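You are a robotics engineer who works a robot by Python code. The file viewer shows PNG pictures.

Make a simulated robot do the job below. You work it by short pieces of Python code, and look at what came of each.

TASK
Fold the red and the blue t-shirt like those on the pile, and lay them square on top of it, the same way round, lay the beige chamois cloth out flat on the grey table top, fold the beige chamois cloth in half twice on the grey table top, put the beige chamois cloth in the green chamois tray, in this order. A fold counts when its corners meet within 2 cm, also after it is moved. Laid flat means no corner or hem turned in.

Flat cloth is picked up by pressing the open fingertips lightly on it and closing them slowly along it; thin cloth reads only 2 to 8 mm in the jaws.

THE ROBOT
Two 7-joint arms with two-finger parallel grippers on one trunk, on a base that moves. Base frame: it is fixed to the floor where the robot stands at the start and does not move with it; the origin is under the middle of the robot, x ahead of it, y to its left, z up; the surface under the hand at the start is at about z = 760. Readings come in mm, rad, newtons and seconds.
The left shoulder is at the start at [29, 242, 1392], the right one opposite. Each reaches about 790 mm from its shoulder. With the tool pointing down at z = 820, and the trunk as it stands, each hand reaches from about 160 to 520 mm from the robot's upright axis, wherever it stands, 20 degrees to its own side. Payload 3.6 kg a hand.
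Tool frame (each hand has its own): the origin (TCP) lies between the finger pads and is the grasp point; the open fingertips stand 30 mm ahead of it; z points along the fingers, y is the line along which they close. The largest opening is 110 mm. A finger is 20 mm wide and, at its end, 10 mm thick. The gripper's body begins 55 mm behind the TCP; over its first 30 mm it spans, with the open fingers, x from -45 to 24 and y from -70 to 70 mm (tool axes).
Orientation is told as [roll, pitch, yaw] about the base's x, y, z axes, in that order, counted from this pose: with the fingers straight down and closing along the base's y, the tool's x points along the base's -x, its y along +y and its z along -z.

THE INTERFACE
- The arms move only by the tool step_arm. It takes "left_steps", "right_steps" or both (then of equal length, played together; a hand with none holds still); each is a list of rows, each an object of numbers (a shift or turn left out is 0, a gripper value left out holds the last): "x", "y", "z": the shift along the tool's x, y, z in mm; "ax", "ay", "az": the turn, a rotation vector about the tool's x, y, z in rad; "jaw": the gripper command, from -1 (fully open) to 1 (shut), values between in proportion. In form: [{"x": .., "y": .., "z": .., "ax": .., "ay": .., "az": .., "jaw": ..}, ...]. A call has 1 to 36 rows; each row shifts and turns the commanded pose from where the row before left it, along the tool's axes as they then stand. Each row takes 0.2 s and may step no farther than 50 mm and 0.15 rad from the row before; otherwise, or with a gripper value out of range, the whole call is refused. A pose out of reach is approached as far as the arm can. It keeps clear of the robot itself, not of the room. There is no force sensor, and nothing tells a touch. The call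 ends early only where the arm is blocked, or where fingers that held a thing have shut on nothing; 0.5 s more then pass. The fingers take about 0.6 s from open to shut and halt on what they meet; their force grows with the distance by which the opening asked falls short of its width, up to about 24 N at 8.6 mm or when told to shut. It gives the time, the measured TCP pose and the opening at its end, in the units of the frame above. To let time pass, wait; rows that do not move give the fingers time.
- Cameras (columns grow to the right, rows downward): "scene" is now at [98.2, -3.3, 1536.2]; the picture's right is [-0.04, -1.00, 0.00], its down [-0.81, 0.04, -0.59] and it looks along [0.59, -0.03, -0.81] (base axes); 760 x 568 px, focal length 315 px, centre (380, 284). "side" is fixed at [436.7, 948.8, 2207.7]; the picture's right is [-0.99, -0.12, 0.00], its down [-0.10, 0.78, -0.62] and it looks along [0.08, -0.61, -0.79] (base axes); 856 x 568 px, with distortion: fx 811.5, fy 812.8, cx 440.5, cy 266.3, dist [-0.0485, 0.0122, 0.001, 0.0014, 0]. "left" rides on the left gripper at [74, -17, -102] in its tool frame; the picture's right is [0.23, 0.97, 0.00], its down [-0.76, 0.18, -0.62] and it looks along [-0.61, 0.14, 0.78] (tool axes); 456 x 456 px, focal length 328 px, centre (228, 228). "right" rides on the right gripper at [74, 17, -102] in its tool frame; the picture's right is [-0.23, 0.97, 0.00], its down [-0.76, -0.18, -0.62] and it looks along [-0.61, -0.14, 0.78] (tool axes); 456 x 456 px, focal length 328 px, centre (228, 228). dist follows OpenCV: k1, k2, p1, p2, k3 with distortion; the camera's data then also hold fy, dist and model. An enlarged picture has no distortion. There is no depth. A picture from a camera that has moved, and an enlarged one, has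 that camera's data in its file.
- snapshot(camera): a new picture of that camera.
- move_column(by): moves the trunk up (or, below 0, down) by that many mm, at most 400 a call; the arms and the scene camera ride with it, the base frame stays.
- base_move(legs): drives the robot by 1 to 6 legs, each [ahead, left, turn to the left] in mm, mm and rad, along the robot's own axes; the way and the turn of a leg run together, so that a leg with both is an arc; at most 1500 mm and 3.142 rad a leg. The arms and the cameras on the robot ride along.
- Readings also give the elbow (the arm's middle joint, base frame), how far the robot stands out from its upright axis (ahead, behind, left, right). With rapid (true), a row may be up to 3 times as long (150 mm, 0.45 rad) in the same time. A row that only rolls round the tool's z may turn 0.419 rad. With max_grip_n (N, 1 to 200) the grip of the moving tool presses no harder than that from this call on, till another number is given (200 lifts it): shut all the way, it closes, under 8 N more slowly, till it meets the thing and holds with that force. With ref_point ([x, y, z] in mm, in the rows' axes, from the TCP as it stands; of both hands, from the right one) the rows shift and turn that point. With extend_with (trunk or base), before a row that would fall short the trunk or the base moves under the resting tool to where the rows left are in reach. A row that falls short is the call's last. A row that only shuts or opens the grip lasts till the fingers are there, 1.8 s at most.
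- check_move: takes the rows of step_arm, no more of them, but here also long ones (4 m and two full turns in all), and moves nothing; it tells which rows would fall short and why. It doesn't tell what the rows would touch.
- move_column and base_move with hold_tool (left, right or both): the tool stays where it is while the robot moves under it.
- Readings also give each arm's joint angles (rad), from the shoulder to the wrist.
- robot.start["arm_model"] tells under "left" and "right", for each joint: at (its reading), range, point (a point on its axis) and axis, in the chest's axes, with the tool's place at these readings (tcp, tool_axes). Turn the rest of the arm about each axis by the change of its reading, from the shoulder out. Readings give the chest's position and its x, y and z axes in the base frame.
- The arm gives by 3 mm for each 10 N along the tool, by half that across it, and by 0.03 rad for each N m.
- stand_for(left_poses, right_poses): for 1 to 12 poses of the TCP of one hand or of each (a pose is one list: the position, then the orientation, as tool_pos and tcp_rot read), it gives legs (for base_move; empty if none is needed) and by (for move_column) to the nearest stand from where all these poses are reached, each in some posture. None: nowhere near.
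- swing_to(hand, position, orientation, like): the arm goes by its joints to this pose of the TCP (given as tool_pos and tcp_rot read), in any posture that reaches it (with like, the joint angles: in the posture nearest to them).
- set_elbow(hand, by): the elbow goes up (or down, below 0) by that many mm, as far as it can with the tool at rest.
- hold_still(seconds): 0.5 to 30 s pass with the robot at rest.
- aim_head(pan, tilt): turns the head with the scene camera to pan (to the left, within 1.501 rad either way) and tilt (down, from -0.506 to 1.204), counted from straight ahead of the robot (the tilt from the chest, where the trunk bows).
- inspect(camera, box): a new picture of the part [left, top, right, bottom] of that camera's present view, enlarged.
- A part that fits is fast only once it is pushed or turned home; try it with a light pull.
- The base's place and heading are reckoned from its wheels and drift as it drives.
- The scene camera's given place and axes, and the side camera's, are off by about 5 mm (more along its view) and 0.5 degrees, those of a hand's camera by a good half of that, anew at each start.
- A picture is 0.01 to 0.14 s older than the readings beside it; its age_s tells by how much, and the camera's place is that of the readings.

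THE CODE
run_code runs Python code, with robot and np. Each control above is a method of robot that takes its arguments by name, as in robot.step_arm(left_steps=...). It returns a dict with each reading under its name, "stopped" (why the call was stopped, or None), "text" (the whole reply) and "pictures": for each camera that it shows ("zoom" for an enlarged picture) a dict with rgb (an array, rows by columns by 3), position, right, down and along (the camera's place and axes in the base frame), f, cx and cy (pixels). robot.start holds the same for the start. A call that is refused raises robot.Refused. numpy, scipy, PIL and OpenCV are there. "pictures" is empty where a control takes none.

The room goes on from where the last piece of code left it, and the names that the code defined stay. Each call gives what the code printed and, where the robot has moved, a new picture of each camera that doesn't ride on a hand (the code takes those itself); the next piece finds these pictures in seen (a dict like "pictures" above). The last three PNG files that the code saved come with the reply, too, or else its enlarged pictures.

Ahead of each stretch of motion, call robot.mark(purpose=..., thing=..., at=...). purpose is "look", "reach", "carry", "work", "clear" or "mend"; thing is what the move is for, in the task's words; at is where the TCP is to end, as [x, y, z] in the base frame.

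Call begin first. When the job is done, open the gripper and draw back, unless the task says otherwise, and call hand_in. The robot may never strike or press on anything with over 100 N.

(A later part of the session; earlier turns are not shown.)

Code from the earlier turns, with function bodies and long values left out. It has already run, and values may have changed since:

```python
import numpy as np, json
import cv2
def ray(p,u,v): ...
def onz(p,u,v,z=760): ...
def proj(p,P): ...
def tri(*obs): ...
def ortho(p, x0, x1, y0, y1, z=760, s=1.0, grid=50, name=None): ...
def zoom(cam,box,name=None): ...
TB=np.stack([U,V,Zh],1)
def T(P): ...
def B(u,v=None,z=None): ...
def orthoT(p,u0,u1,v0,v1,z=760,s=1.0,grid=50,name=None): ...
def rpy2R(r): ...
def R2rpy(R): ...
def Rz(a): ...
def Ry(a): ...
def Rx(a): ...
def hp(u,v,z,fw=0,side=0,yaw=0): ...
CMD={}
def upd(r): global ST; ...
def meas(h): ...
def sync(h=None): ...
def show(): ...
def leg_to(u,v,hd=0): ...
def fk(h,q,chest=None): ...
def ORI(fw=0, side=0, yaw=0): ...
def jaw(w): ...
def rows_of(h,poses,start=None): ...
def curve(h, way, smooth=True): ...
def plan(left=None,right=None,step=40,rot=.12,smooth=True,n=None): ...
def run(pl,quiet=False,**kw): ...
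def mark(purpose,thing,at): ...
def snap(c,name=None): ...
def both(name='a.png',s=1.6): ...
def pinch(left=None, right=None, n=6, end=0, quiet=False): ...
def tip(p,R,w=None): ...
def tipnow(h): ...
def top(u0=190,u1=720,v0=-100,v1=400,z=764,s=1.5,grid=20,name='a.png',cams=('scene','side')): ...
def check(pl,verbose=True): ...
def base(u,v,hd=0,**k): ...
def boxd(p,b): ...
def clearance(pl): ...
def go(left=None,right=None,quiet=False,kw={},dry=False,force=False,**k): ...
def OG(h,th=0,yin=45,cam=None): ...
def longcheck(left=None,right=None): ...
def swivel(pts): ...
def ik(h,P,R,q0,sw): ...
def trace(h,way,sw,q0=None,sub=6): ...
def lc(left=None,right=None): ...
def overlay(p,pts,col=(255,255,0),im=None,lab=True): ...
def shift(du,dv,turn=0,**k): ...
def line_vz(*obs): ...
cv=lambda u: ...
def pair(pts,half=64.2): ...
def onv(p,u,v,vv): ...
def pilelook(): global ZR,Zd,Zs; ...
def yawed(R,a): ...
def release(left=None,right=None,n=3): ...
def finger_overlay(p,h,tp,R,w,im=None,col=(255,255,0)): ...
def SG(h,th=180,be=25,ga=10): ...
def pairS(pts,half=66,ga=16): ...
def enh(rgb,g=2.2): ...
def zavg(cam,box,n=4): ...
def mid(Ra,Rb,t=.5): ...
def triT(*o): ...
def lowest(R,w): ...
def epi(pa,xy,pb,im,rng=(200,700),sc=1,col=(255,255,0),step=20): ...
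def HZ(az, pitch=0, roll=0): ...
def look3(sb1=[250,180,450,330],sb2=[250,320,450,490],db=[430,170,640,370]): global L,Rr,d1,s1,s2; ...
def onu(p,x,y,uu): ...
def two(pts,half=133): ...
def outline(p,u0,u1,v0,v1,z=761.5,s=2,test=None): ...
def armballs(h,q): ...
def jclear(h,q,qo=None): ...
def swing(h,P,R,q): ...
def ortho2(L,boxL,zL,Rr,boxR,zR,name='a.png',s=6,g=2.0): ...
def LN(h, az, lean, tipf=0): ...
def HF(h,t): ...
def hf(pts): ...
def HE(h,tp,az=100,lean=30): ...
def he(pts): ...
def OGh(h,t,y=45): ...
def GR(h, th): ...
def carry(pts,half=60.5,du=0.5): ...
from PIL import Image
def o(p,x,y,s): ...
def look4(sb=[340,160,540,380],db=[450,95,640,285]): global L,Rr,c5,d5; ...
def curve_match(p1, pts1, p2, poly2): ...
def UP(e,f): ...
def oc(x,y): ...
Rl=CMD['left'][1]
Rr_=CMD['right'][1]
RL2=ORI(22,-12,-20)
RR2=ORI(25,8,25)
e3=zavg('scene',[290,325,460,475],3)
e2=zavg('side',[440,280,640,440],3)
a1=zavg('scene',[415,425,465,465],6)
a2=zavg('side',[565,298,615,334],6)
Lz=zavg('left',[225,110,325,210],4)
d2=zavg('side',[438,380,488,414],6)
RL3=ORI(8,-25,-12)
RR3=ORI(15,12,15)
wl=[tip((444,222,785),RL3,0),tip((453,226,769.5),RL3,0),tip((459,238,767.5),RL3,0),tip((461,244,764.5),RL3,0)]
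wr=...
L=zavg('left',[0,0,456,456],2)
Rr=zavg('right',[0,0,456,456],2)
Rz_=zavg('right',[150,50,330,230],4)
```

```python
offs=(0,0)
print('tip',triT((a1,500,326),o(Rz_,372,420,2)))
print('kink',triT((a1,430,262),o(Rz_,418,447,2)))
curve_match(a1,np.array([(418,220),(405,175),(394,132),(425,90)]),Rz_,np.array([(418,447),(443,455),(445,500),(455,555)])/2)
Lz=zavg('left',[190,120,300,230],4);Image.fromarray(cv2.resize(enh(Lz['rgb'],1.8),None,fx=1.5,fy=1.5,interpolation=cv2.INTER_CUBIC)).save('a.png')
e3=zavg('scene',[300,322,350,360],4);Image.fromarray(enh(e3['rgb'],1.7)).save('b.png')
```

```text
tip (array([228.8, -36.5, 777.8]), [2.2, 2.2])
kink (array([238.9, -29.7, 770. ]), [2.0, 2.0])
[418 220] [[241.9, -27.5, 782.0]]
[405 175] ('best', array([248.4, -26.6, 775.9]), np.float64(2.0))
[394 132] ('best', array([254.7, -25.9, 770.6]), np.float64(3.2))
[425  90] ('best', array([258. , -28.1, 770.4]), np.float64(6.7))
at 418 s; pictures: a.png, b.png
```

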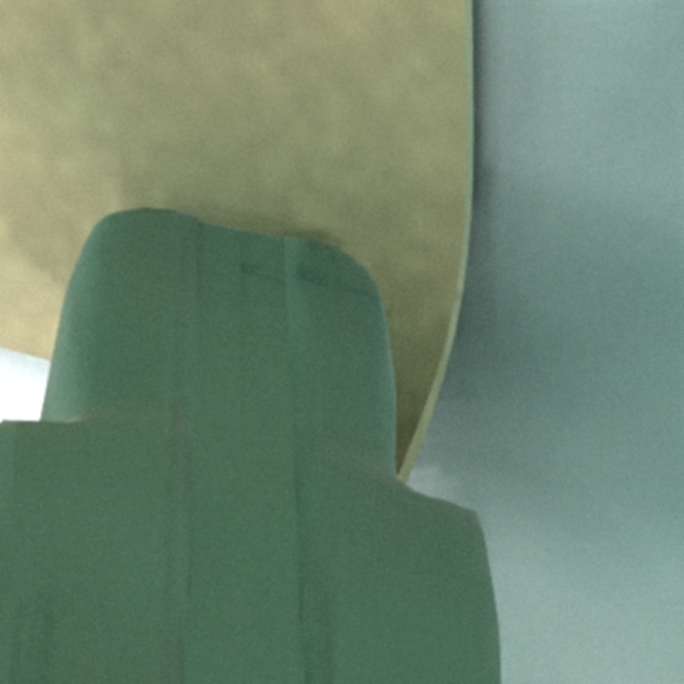

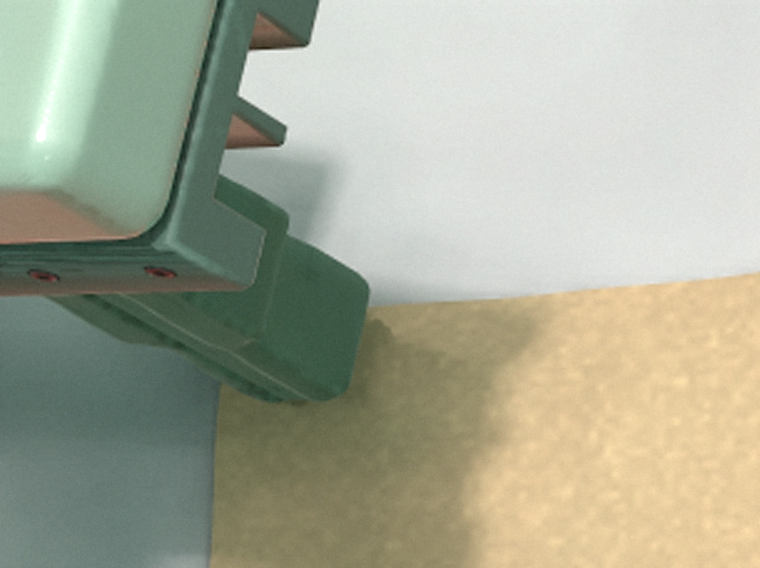

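```python
RR4=yawed(ORI(0,25,0),0);RR4=ORI(19,17,-25)
print((RR4.T@TB).round(2))
R0r=CMD['right'][1]
mark('work','beige chamois cloth',tip((229,-27,765.5),RR4)[0])
go(left=[tip((462,248,769),RL3,0),tip((464,254,767.5),RL3,0),tip((464,254.5,762.5),RL3,0)],
   right=[tip((255,-20,797),mid(R0r,RR4,.5),0),tip((272,-7,782),RR4,0),tip((272,-7,769),RR4,0)],step=[20,14,8])
go(right=[tip((256,-19,767),RR4,0),tip((240,-25,766),RR4,0),tip((229,-28,765),RR4,0)],step=9)
L=zavg('left',[0,0,456,456],2);Rr=zavg('right',[0,0,456,456],2)
Image.fromarray(cv2.resize(np.hstack([enh(L['rgb'],1.3),enh(Rr['rgb'],1.6)]),None,fx=1.6,fy=1.6,interpolation=cv2.INTER_CUBIC)).save('b.png')
e3=zavg('scene',[290,325,460,475],3)
orthoT(e3,180,520,-60,280,z=763,s=2.6,grid=20,name='a.png')
e2=zavg('side',[440,280,640,440],3);Image.fromarray(enh(e2['rgb'],1.6)).save('c.png')
```

```text
[[-0.86  0.49 -0.16]
 [ 0.4   0.83  0.4 ]
 [ 0.33  0.28 -0.9 ]]
left tcp [459.9 265.4 789.1] cmd [459.8 267.1 789.4] open 0.0 elbow [ 225.1  462.1 1124. ] q [1.056, 0.513, -1.662, 1.035, 1.915, -0.764, 0.346]
right tcp [261.3 -13.7 796.5] cmd [262.2 -15.3 796.1] open 0.0 elbow [  46.8 -307.5 1020.2] q [0.232, 0.609, -1.035, 1.939, 0.625, -1.26, 1.932]
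t 419.8 stopped None base [-60.3  90.4] -0.4 chest [ -30.4   92.7 1285.5]
left tcp [460.1 265.1 789.1] cmd [459.8 267.1 789.4] open 0.0 elbow [ 225.1  462.1 1124. ] q [1.056, 0.513, -1.662, 1.035, 1.915, -0.763, 0.346]
right tcp [218.7 -35.2 793. ] cmd [219.2 -36.3 792.1] open 0.0 elbow [  15.1 -331.5 1030.8] q [0.113, 0.702, -1.03, 2.035, 0.525, -1.208, 1.96]
t 421.5 stopped None base [-60.3  90.4] -0.4 chest [ -30.3   92.7 1285.5]
at 422 s; pictures: scene, side, b.png, a.png, c.png
```

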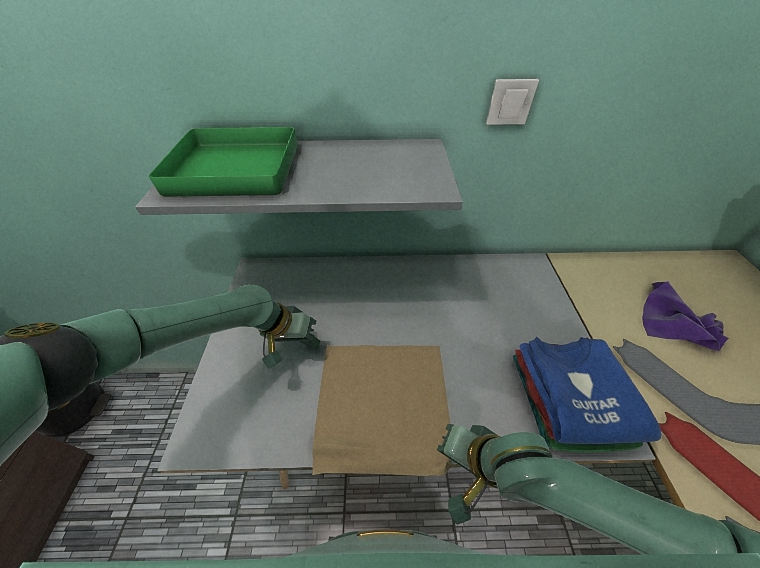

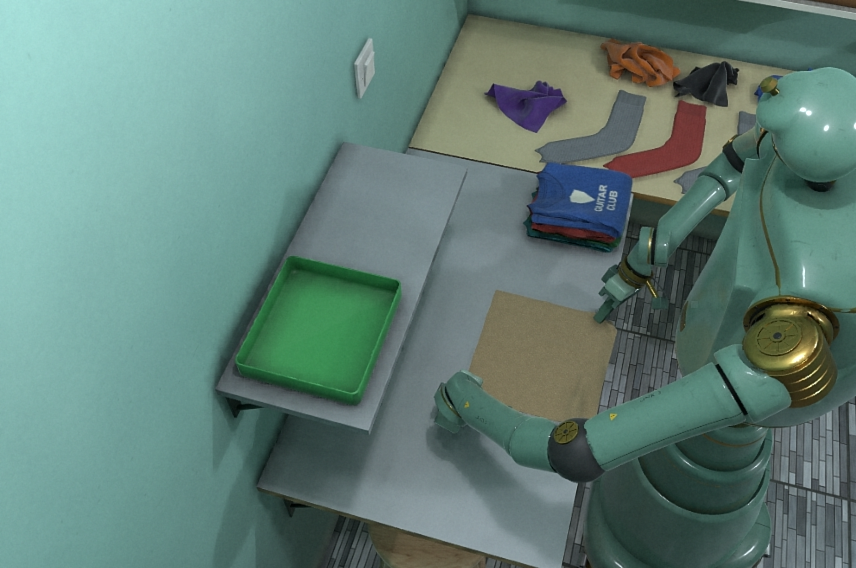

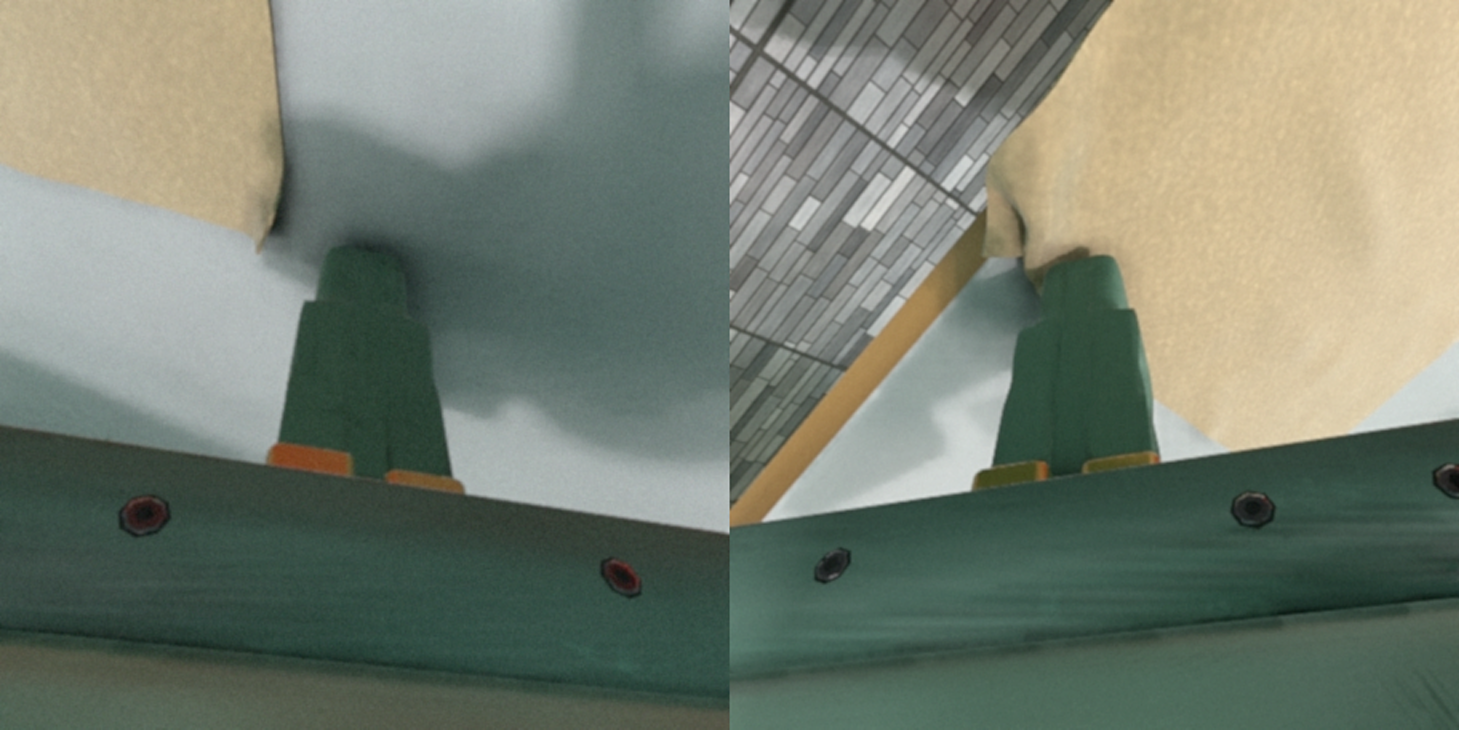

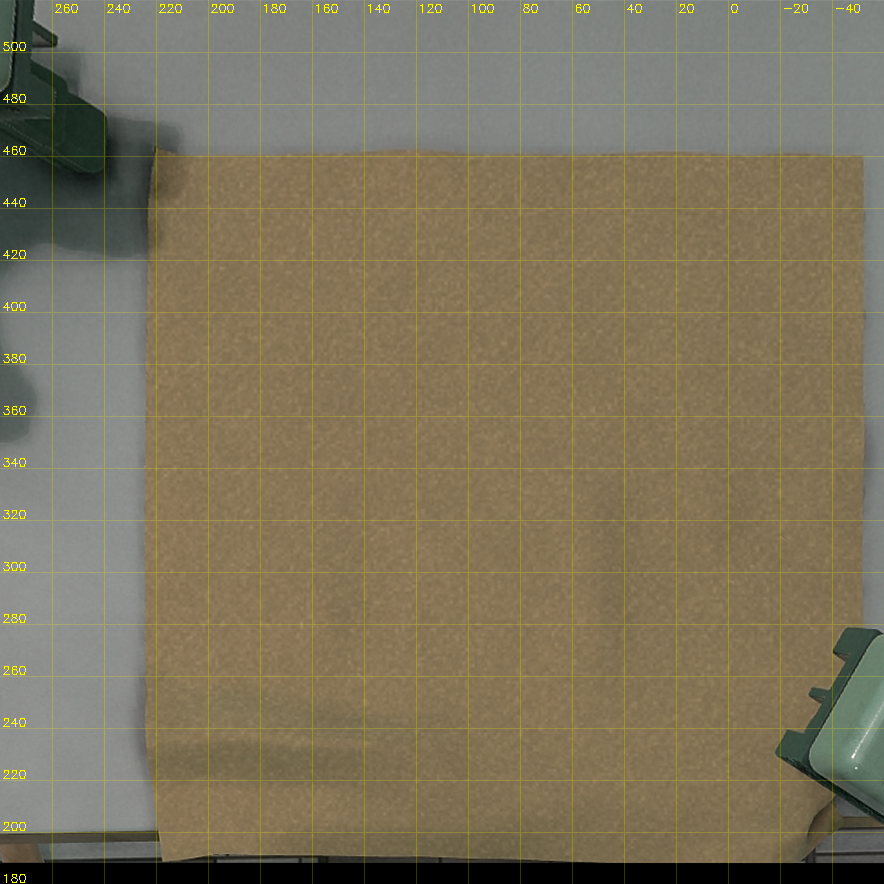

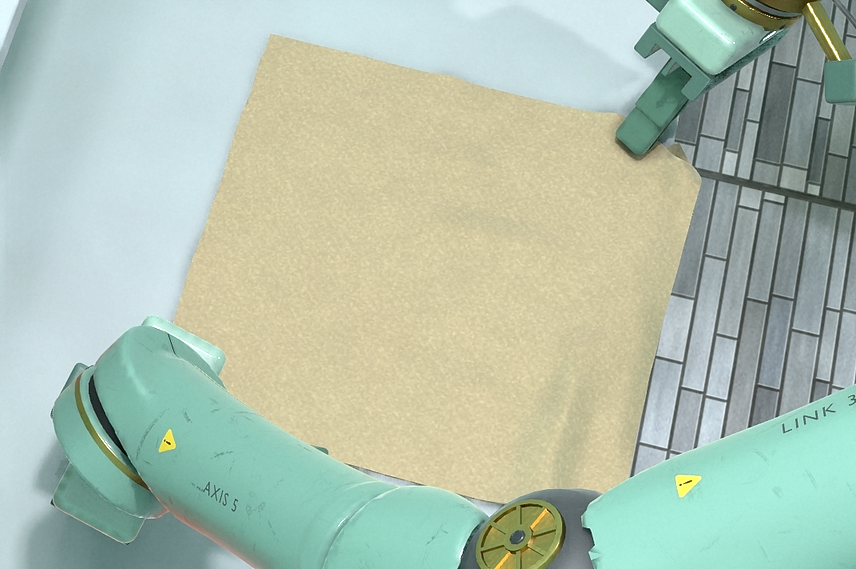

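```python
RL5=ORI(30,0,-8)
print(lc(left=[tip((440,170,810),mid(RL3,RL5,.5)),tip((398,45,790),RL5),tip((398,42,764.5),RL5),tip((446,42,764.5),RL5)]))
mark('mend','beige chamois cloth',tip((398,42,764.5),RL5)[0])
go(left=[tip((462,250,785),RL3,5),tip((432,150,808),mid(RL3,RL5,.6),50),tip((400,48,790),RL5,76),tip((398,42,764.5),RL5,76)],step=[20,45,40,11])
Rr=snap('right');L=snap('left')
Image.fromarray(cv2.resize(np.hstack([enh(L['rgb'],1.3),enh(Rr['rgb'],1.6)]),None,fx=1.6,fy=1.6,interpolation=cv2.INTER_CUBIC)).save('b.png')
orthoT(Rr,160,280,-85,35,z=762.5,s=7,grid=10,name='c.png')
```

```text
every row is in reach
left tcp [382.4  39.7 791.7] cmd [383.   42.  790.5] open 75.9 elbow [ 239.5  287.2 1100.9] q [1.051, -0.065, -1.948, 1.185, 0.855, -1.309, 1.991]
right tcp [218.6 -35.3 793.1] cmd [219.2 -36.3 792.1] open 0.0 elbow [  15.  -331.5 1030.1] q [0.113, 0.703, -1.03, 2.039, 0.529, -1.211, 1.962]
t 423.9 stopped None base [-60.3  90.4] -0.4 chest [ -30.4   92.6 1284.8]
at 424 s; pictures: scene, side, b.png, c.png
```

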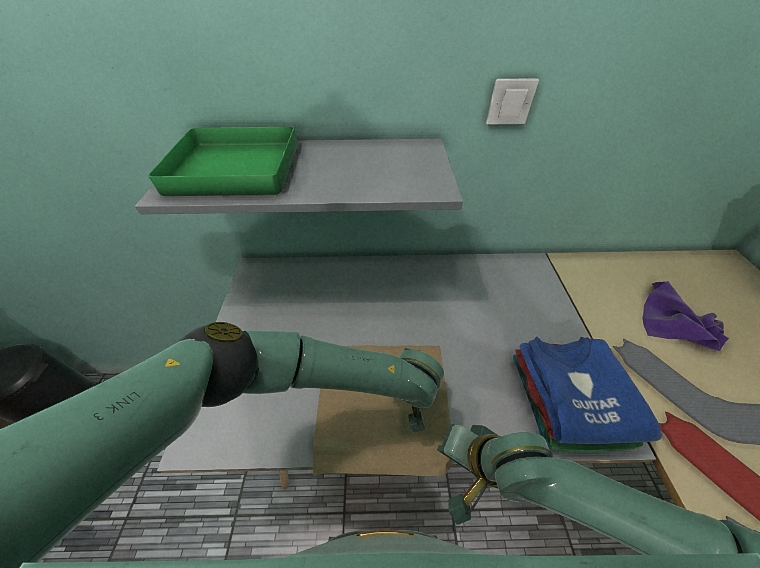

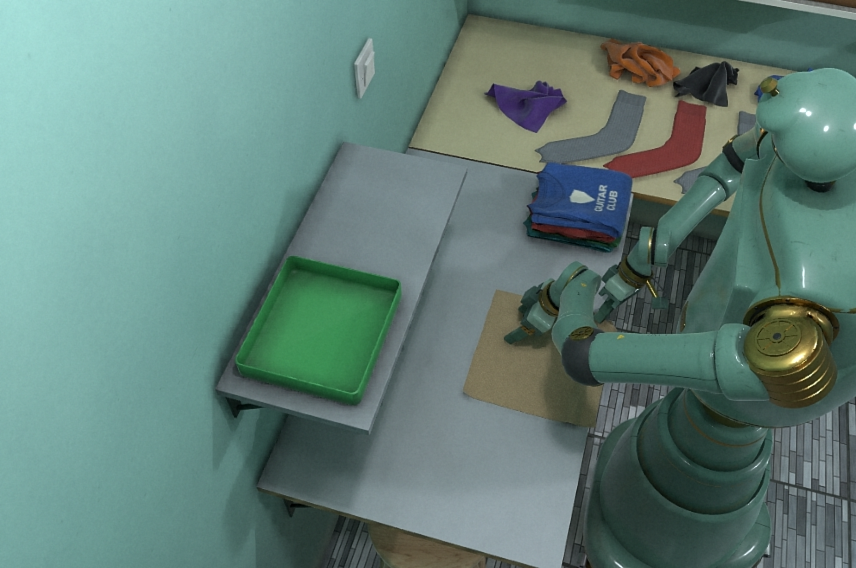

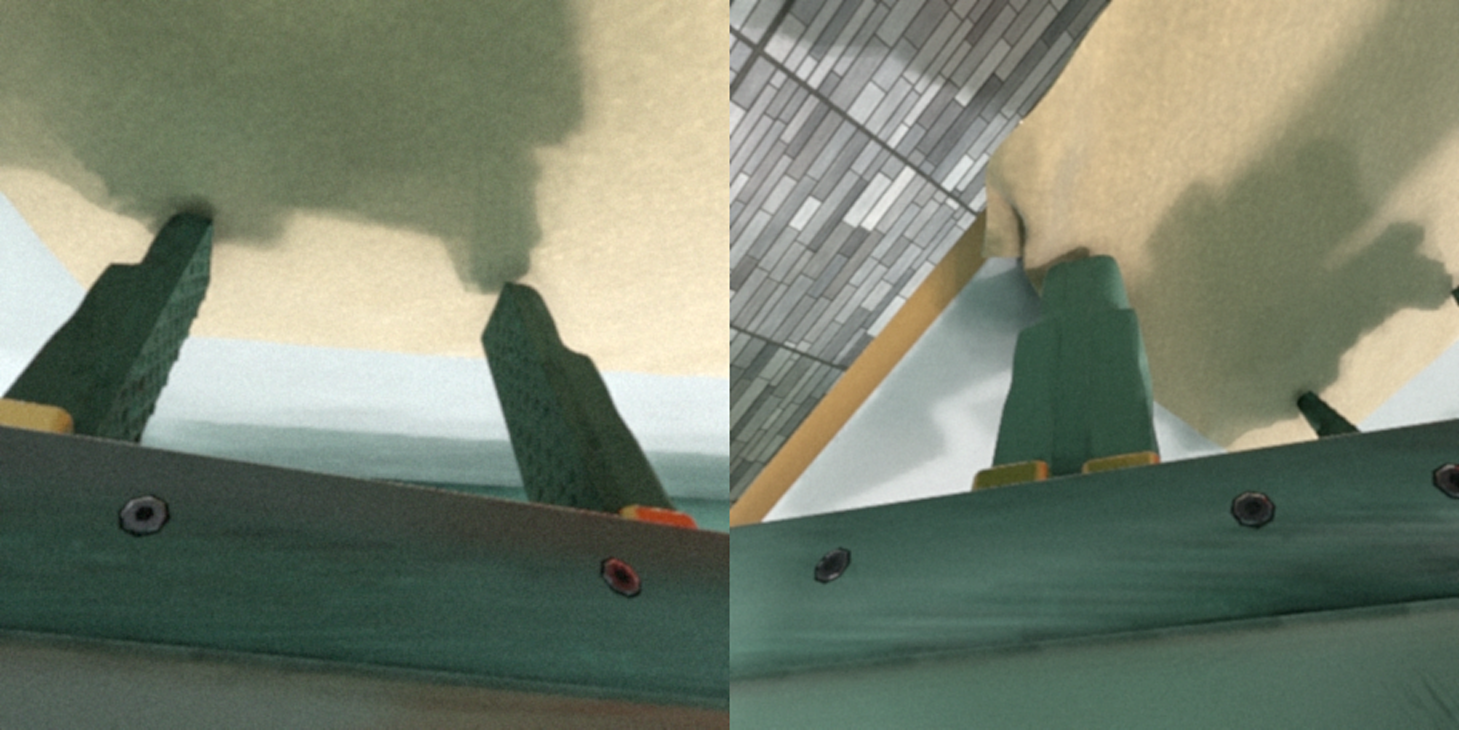

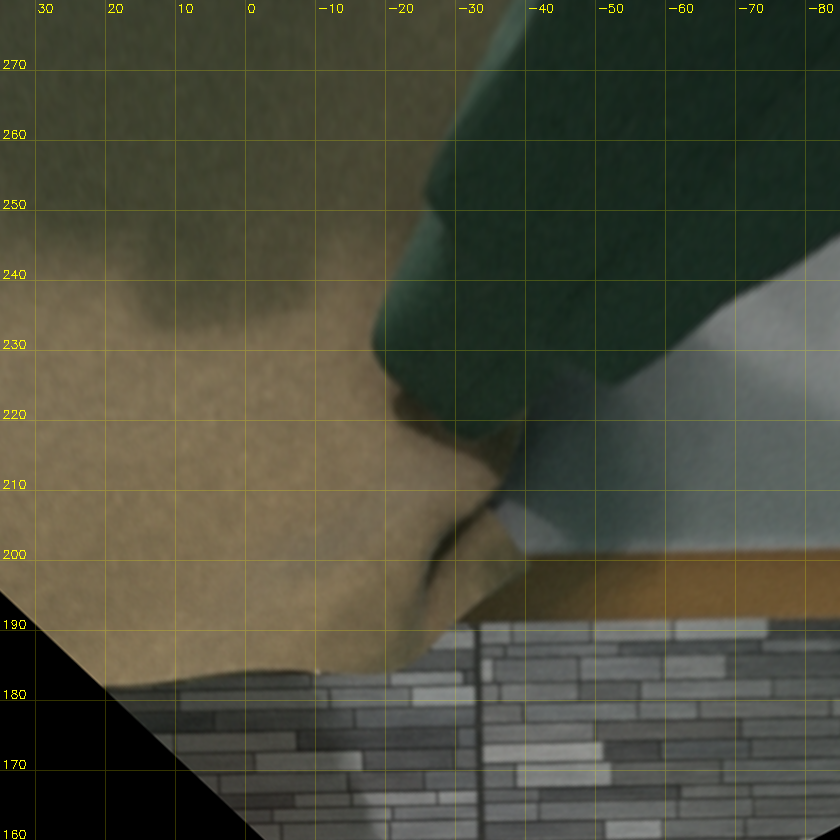

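```python
mark('mend','beige chamois cloth',tip((434,46,763.2),RL5)[0])
go(left=[tip((398,42,763.2),RL5,76)],right=[tip((228,-30,784),RR4,0)],n=2,quiet=True)
go(left=[tip((434,46,763.2),RL5,76)],right=[tip((236,-36,792),RR4,0)],n=4)
Rr=zavg('right',[0,0,456,456],2);L=snap('left')
Image.fromarray(cv2.resize(np.hstack([enh(L['rgb'],1.3),enh(Rr['rgb'],1.6)]),None,fx=1.6,fy=1.6,interpolation=cv2.INTER_CUBIC)).save('b.png')
Rz_=zavg('right',[130,60,290,220],4);Image.fromarray(cv2.resize(enh(Rz_['rgb'],1.6),None,fx=2,fy=2,interpolation=cv2.INTER_CUBIC)).save('a.png')
orthoT(Rr,185,305,-85,35,z=762.5,s=7,grid=10,name='c.png')
```

```text
left tcp [418.5  43.8 791.2] cmd [419.   46.  789.2] open 75.9 elbow [ 241.5  280.7 1105. ] q [1.063, -0.086, -1.922, 1.045, 0.871, -1.19, 1.85]
right tcp [226.  -43.9 819.9] cmd [226.2 -44.3 819.1] open 0.0 elbow [  19.9 -342.9 1038.9] q [0.131, 0.745, -0.995, 2.124, 0.609, -1.285, 1.976]
t 426.0 stopped None base [-60.3  90.4] -0.4 chest [ -30.4   92.4 1284.7]
at 426 s; pictures: scene, side, b.png, a.png, c.png
```

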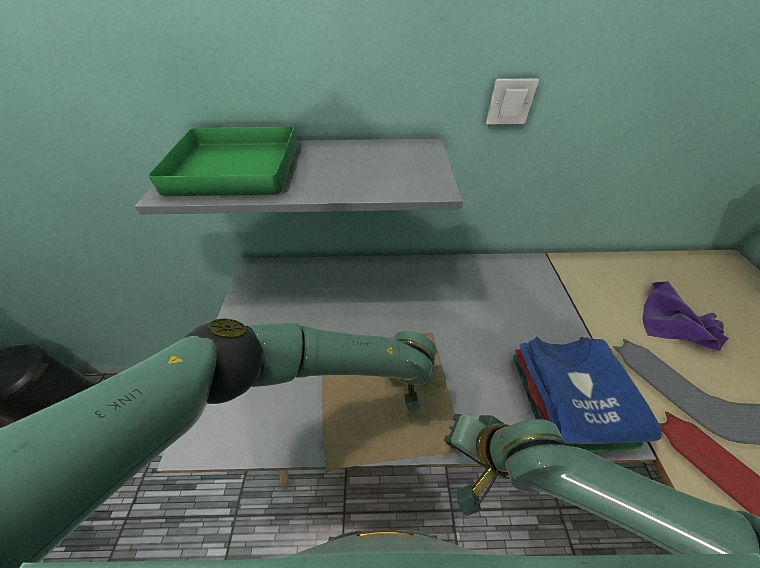

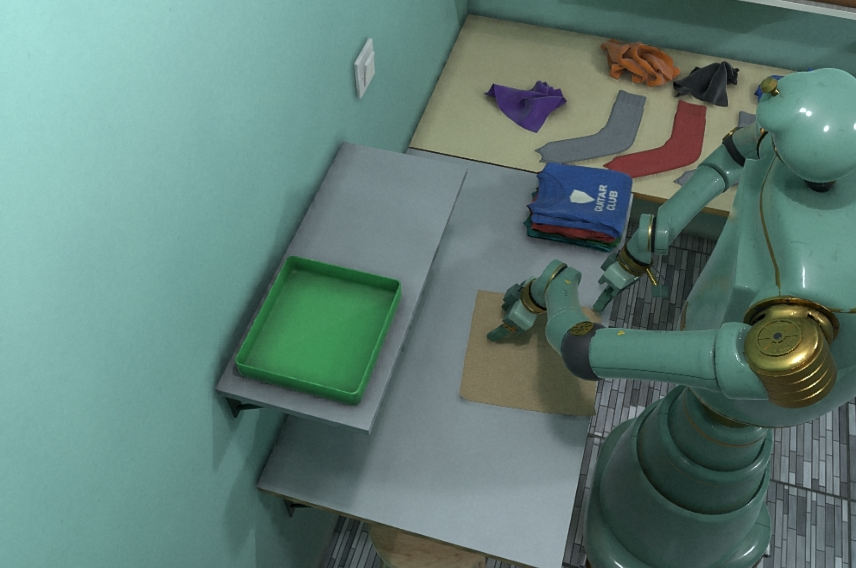

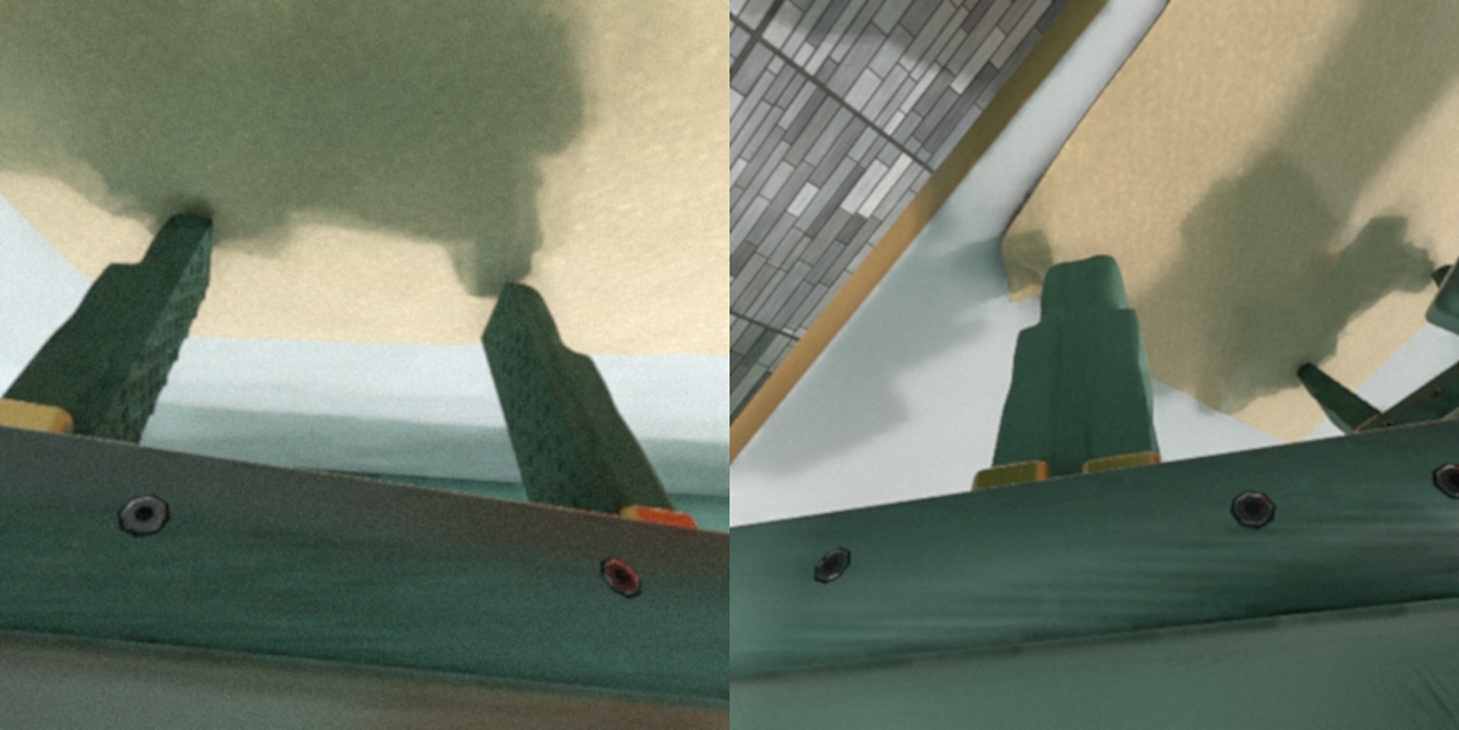

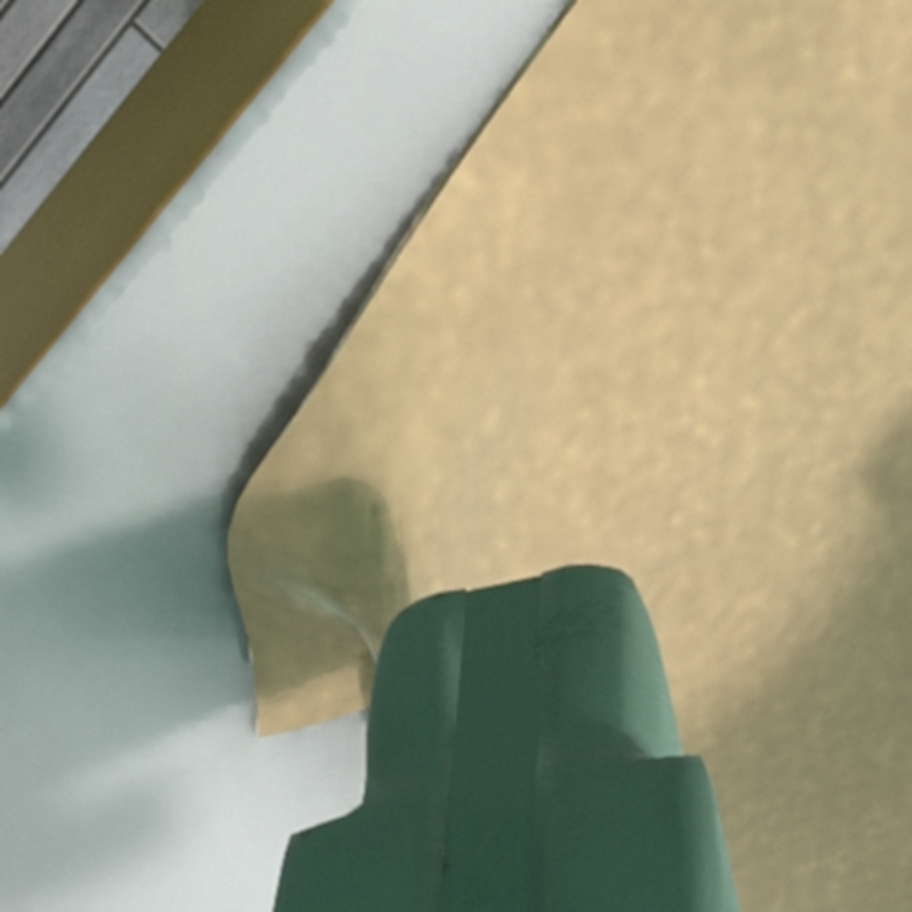

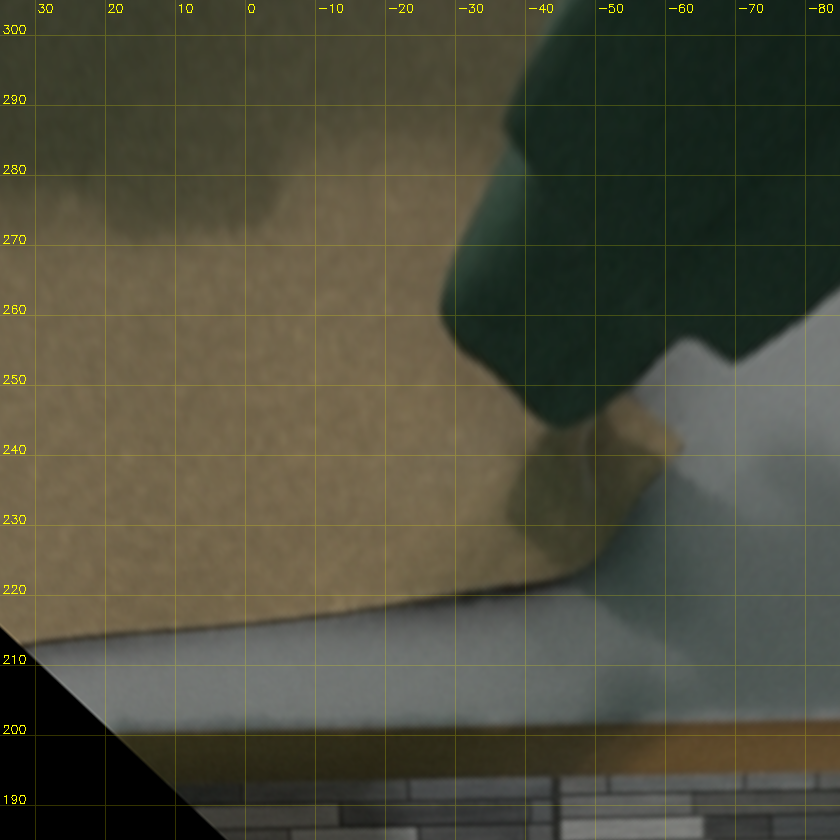

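```python
RL6=TB@Rx(-1.3)@TB.T@RL5;RL7=yawed(RL6,-7)
mark('mend','beige chamois cloth',tip((460,26,763.2),RL7)[0])
go(left=[tip((434,46,763.2),RL6,76),tip((434,46,763.2),RL6,76)],right=[tip((247,-56.5,778),RR4,0),tip((247.5,-57,764),RR4,0)],step=[14,7],quiet=True)
Ra=snap('right')
go(left=[tip((460,26,763.2),RL7,76)],n=5)
Rr=zavg('right',[0,0,456,456],2);L=snap('left')
Image.fromarray(cv2.resize(np.hstack([enh(Ra['rgb'],1.6),enh(Rr['rgb'],1.6)]),None,fx=1.6,fy=1.6,interpolation=cv2.INTER_CUBIC)).save('b.png')
ps=top(180,540,-90,270,z=763,s=2,grid=20,name='a.png')
```

```text
left tcp [444.6  26.8 790.2] cmd [445.2  28.4 789.2] open 75.9 elbow [ 238.5  260.8 1110.1] q [1.066, -0.148, -1.92, 0.867, 0.895, -0.984, 1.583]
right tcp [237.7 -64.5 791.9] cmd [237.7 -65.3 791.1] open 0.0 elbow [  25.1 -350.3 1046. ] q [0.155, 0.775, -1.014, 2.009, 0.595, -1.126, 1.899]
t 429.2 stopped None base [-60.3  90.4] -0.4 chest [ -30.7   92.4 1285.2]
at 429 s; pictures: scene, side, b.png, a.png
```

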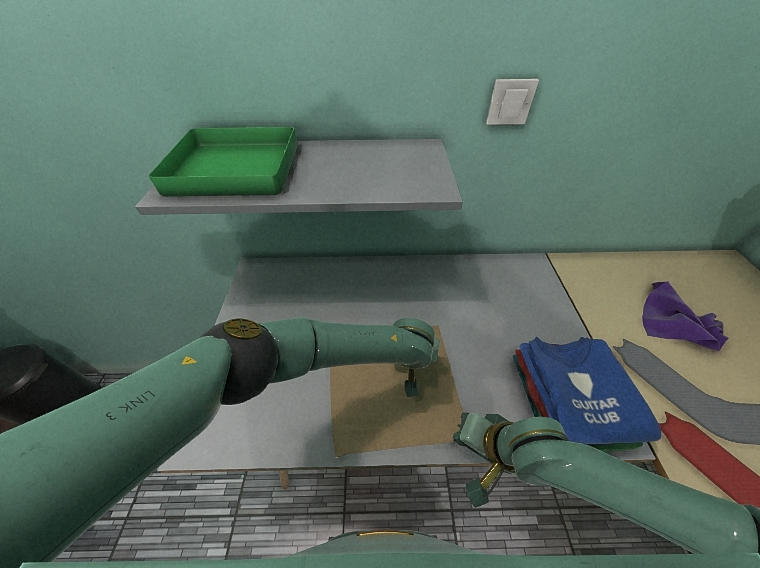

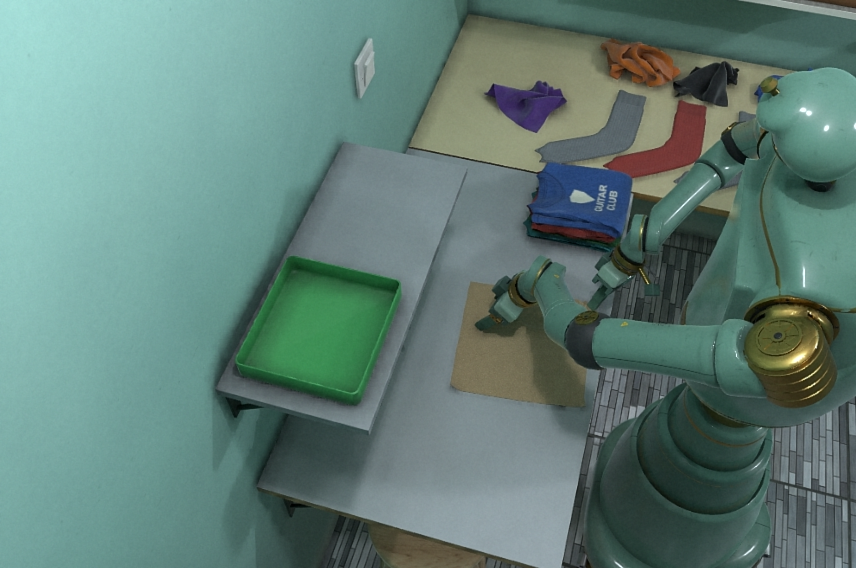

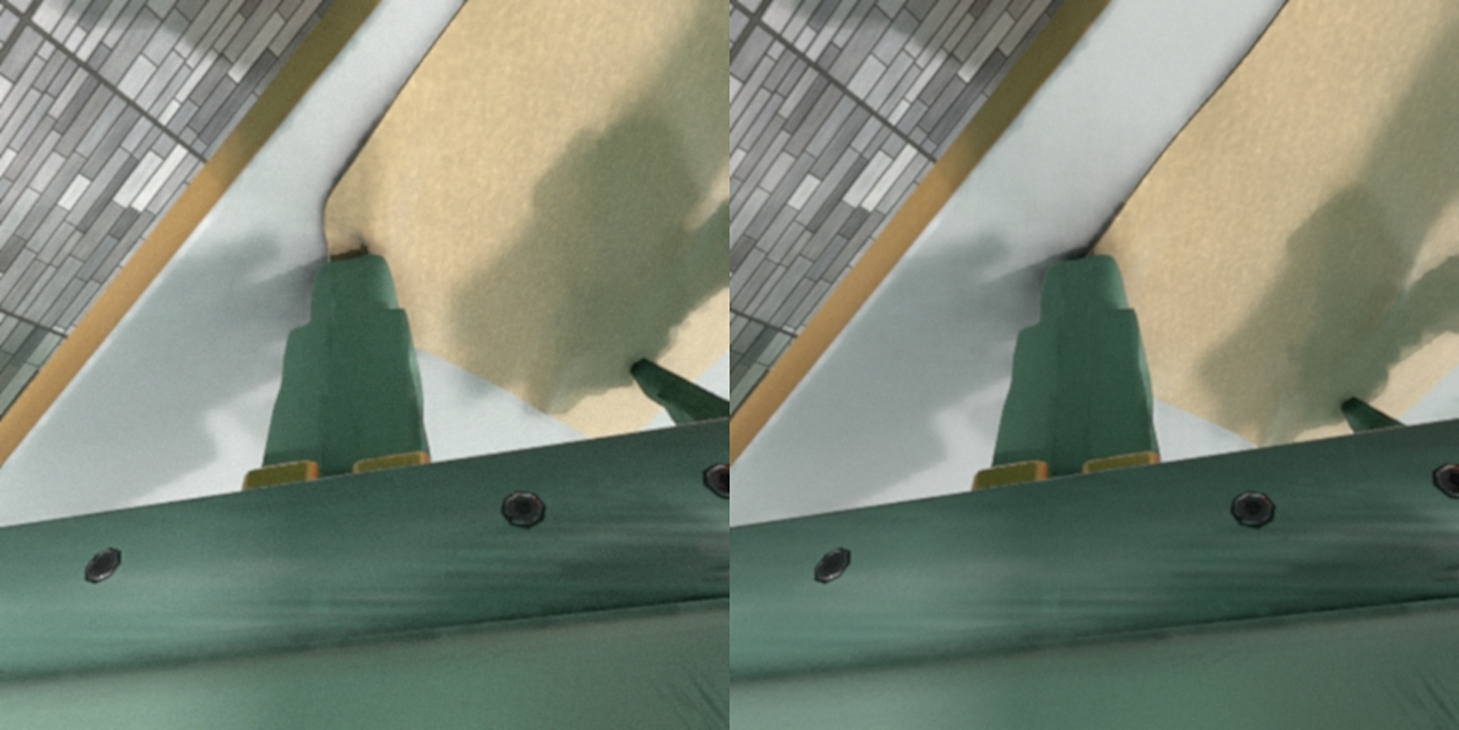

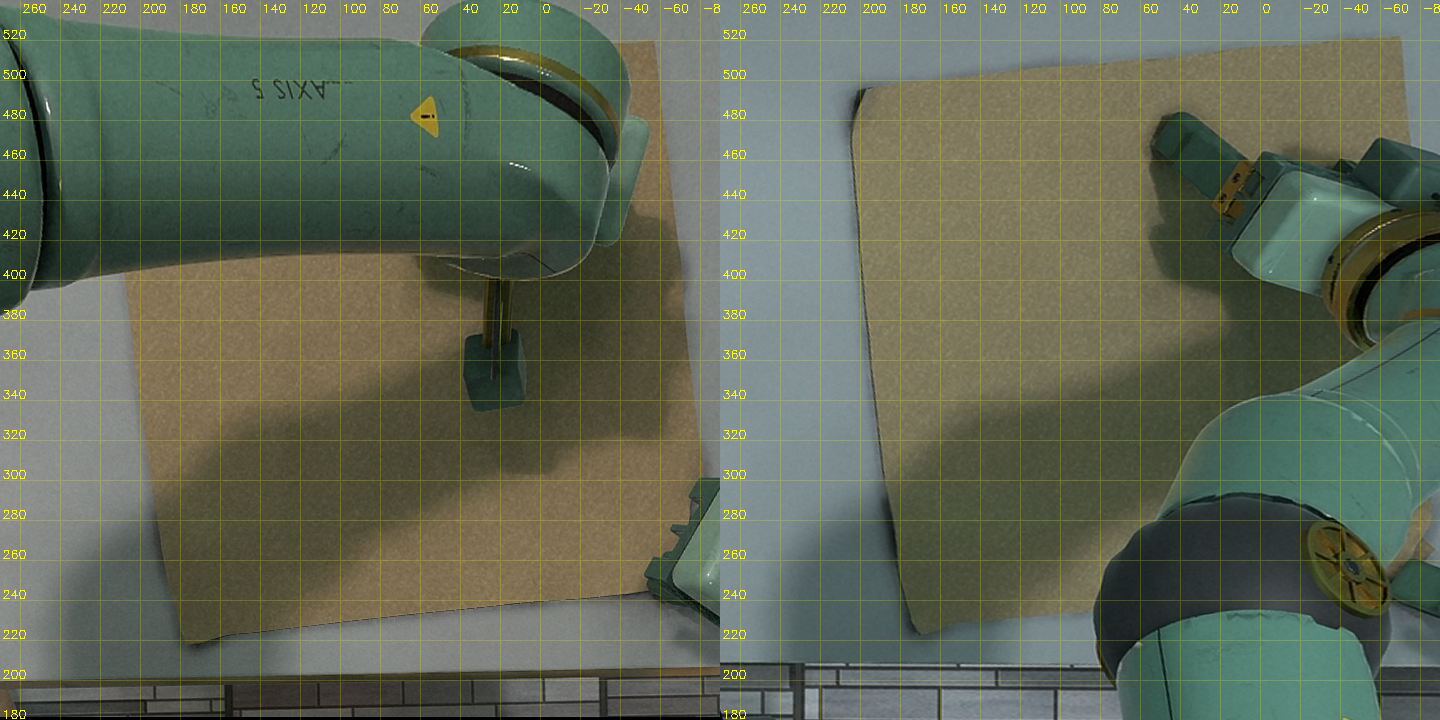

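```python
SK=6
RPl=yawed(ORI(0,-18,-90),SK);RPr=yawed(ORI(0,18,90),SK)
print((RPl.T@TB).round(2),(RPr.T@TB).round(2))
Rl0=CMD['left'][1];Rr0=CMD['right'][1]
wl=[tip((456,32,790),Rl0,70),tip((440,130,835),mid(Rl0,RPl,.55),50),tip((440,200,825),RPl,34)]
wr=[tip((247,-59,788),Rr0,5),tip((350,-65,840),mid(Rr0,RPr,.55),20),tip((450,-50,830),RPr,34)]
print(lc(left=wl+[tip((480,190,761),RPl)],right=wr+[tip((503,-38,761),RPr)]))
```

```text
[[-0.1   0.95 -0.31]
 [ 0.99  0.1  -0.  ]
 [ 0.03 -0.31 -0.95]] [[ 0.1  -0.95 -0.31]
 [-0.99 -0.1   0.  ]
 [-0.03  0.31 -0.95]]
right hand would fall short: row 4 (row 4: the arm is stretched; short by 6.0 mm and 0.0 rad; the last pose is in reach with the trunk moved by -100.0 mm)
at 429 s; pictures: scene, side
```

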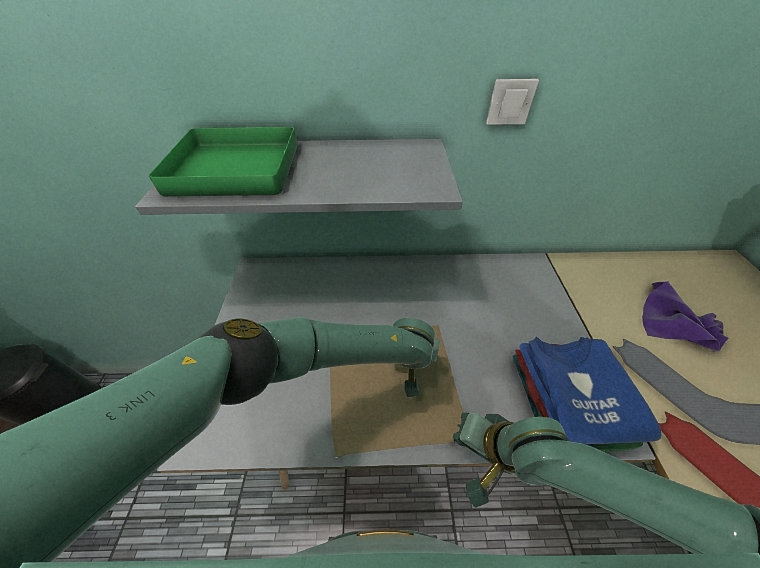

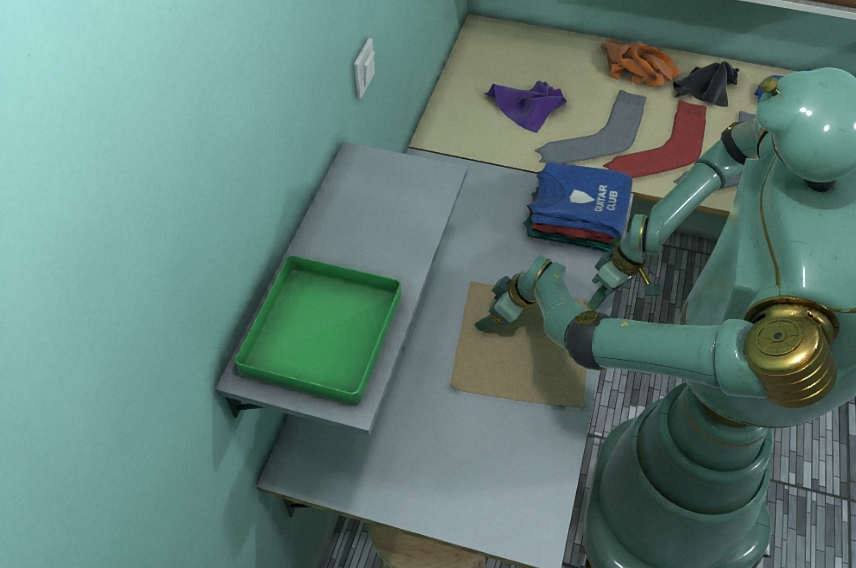

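```python
mark('clear','beige chamois cloth',tip((440,200,880),RPl)[0])
go(left=[tip((457,30,788),Rl0,72),tip((440,130,850),mid(Rl0,RPl,.5),50),tip((440,215,880),mid(Rl0,RPl,.85),34)],
   right=[tip((246,-58,780),Rr0,0),tip((250,-70,812),mid(Rr0,RPr,.08),8),tip((262,-84,835),mid(Rr0,RPr,.2),12)],step=[14,40,40])
Rr=zavg('right',[0,0,456,456],2);L=zavg('left',[0,0,456,456],2)
Image.fromarray(cv2.resize(np.hstack([enh(L['rgb'],1.2),enh(Rr['rgb'],1.6)]),None,fx=1.6,fy=1.6,interpolation=cv2.INTER_CUBIC)).save('b.png')
ps=top(180,540,-110,250,z=763,s=2,grid=20,name='a.png')
e2=zavg('side',[435,265,625,425],4);Image.fromarray(cv2.resize(enh(e2['rgb'],1.6),None,fx=1.5,fy=1.5,interpolation=cv2.INTER_CUBIC)).save('c.png')
```

```text
left tcp [436.2 224.  906.6] cmd [436.6 224.4 908.3] open 33.9 elbow [ 263.   479.2 1240.1] q [1.538, 0.562, -2.073, 1.546, 1.782, -0.773, -0.122]
right tcp [253.7 -93.7 863.2] cmd [253.8 -94.4 861.9] open 10.8 elbow [  52.6 -398.6 1105.1] q [0.335, 1.002, -1.051, 2.189, 0.895, -1.112, 1.477]
t 431.8 stopped None base [-60.3  90.4] -0.4 chest [ -30.2   92.5 1284.8]
at 432 s; pictures: scene, side, b.png, a.png, c.png
```

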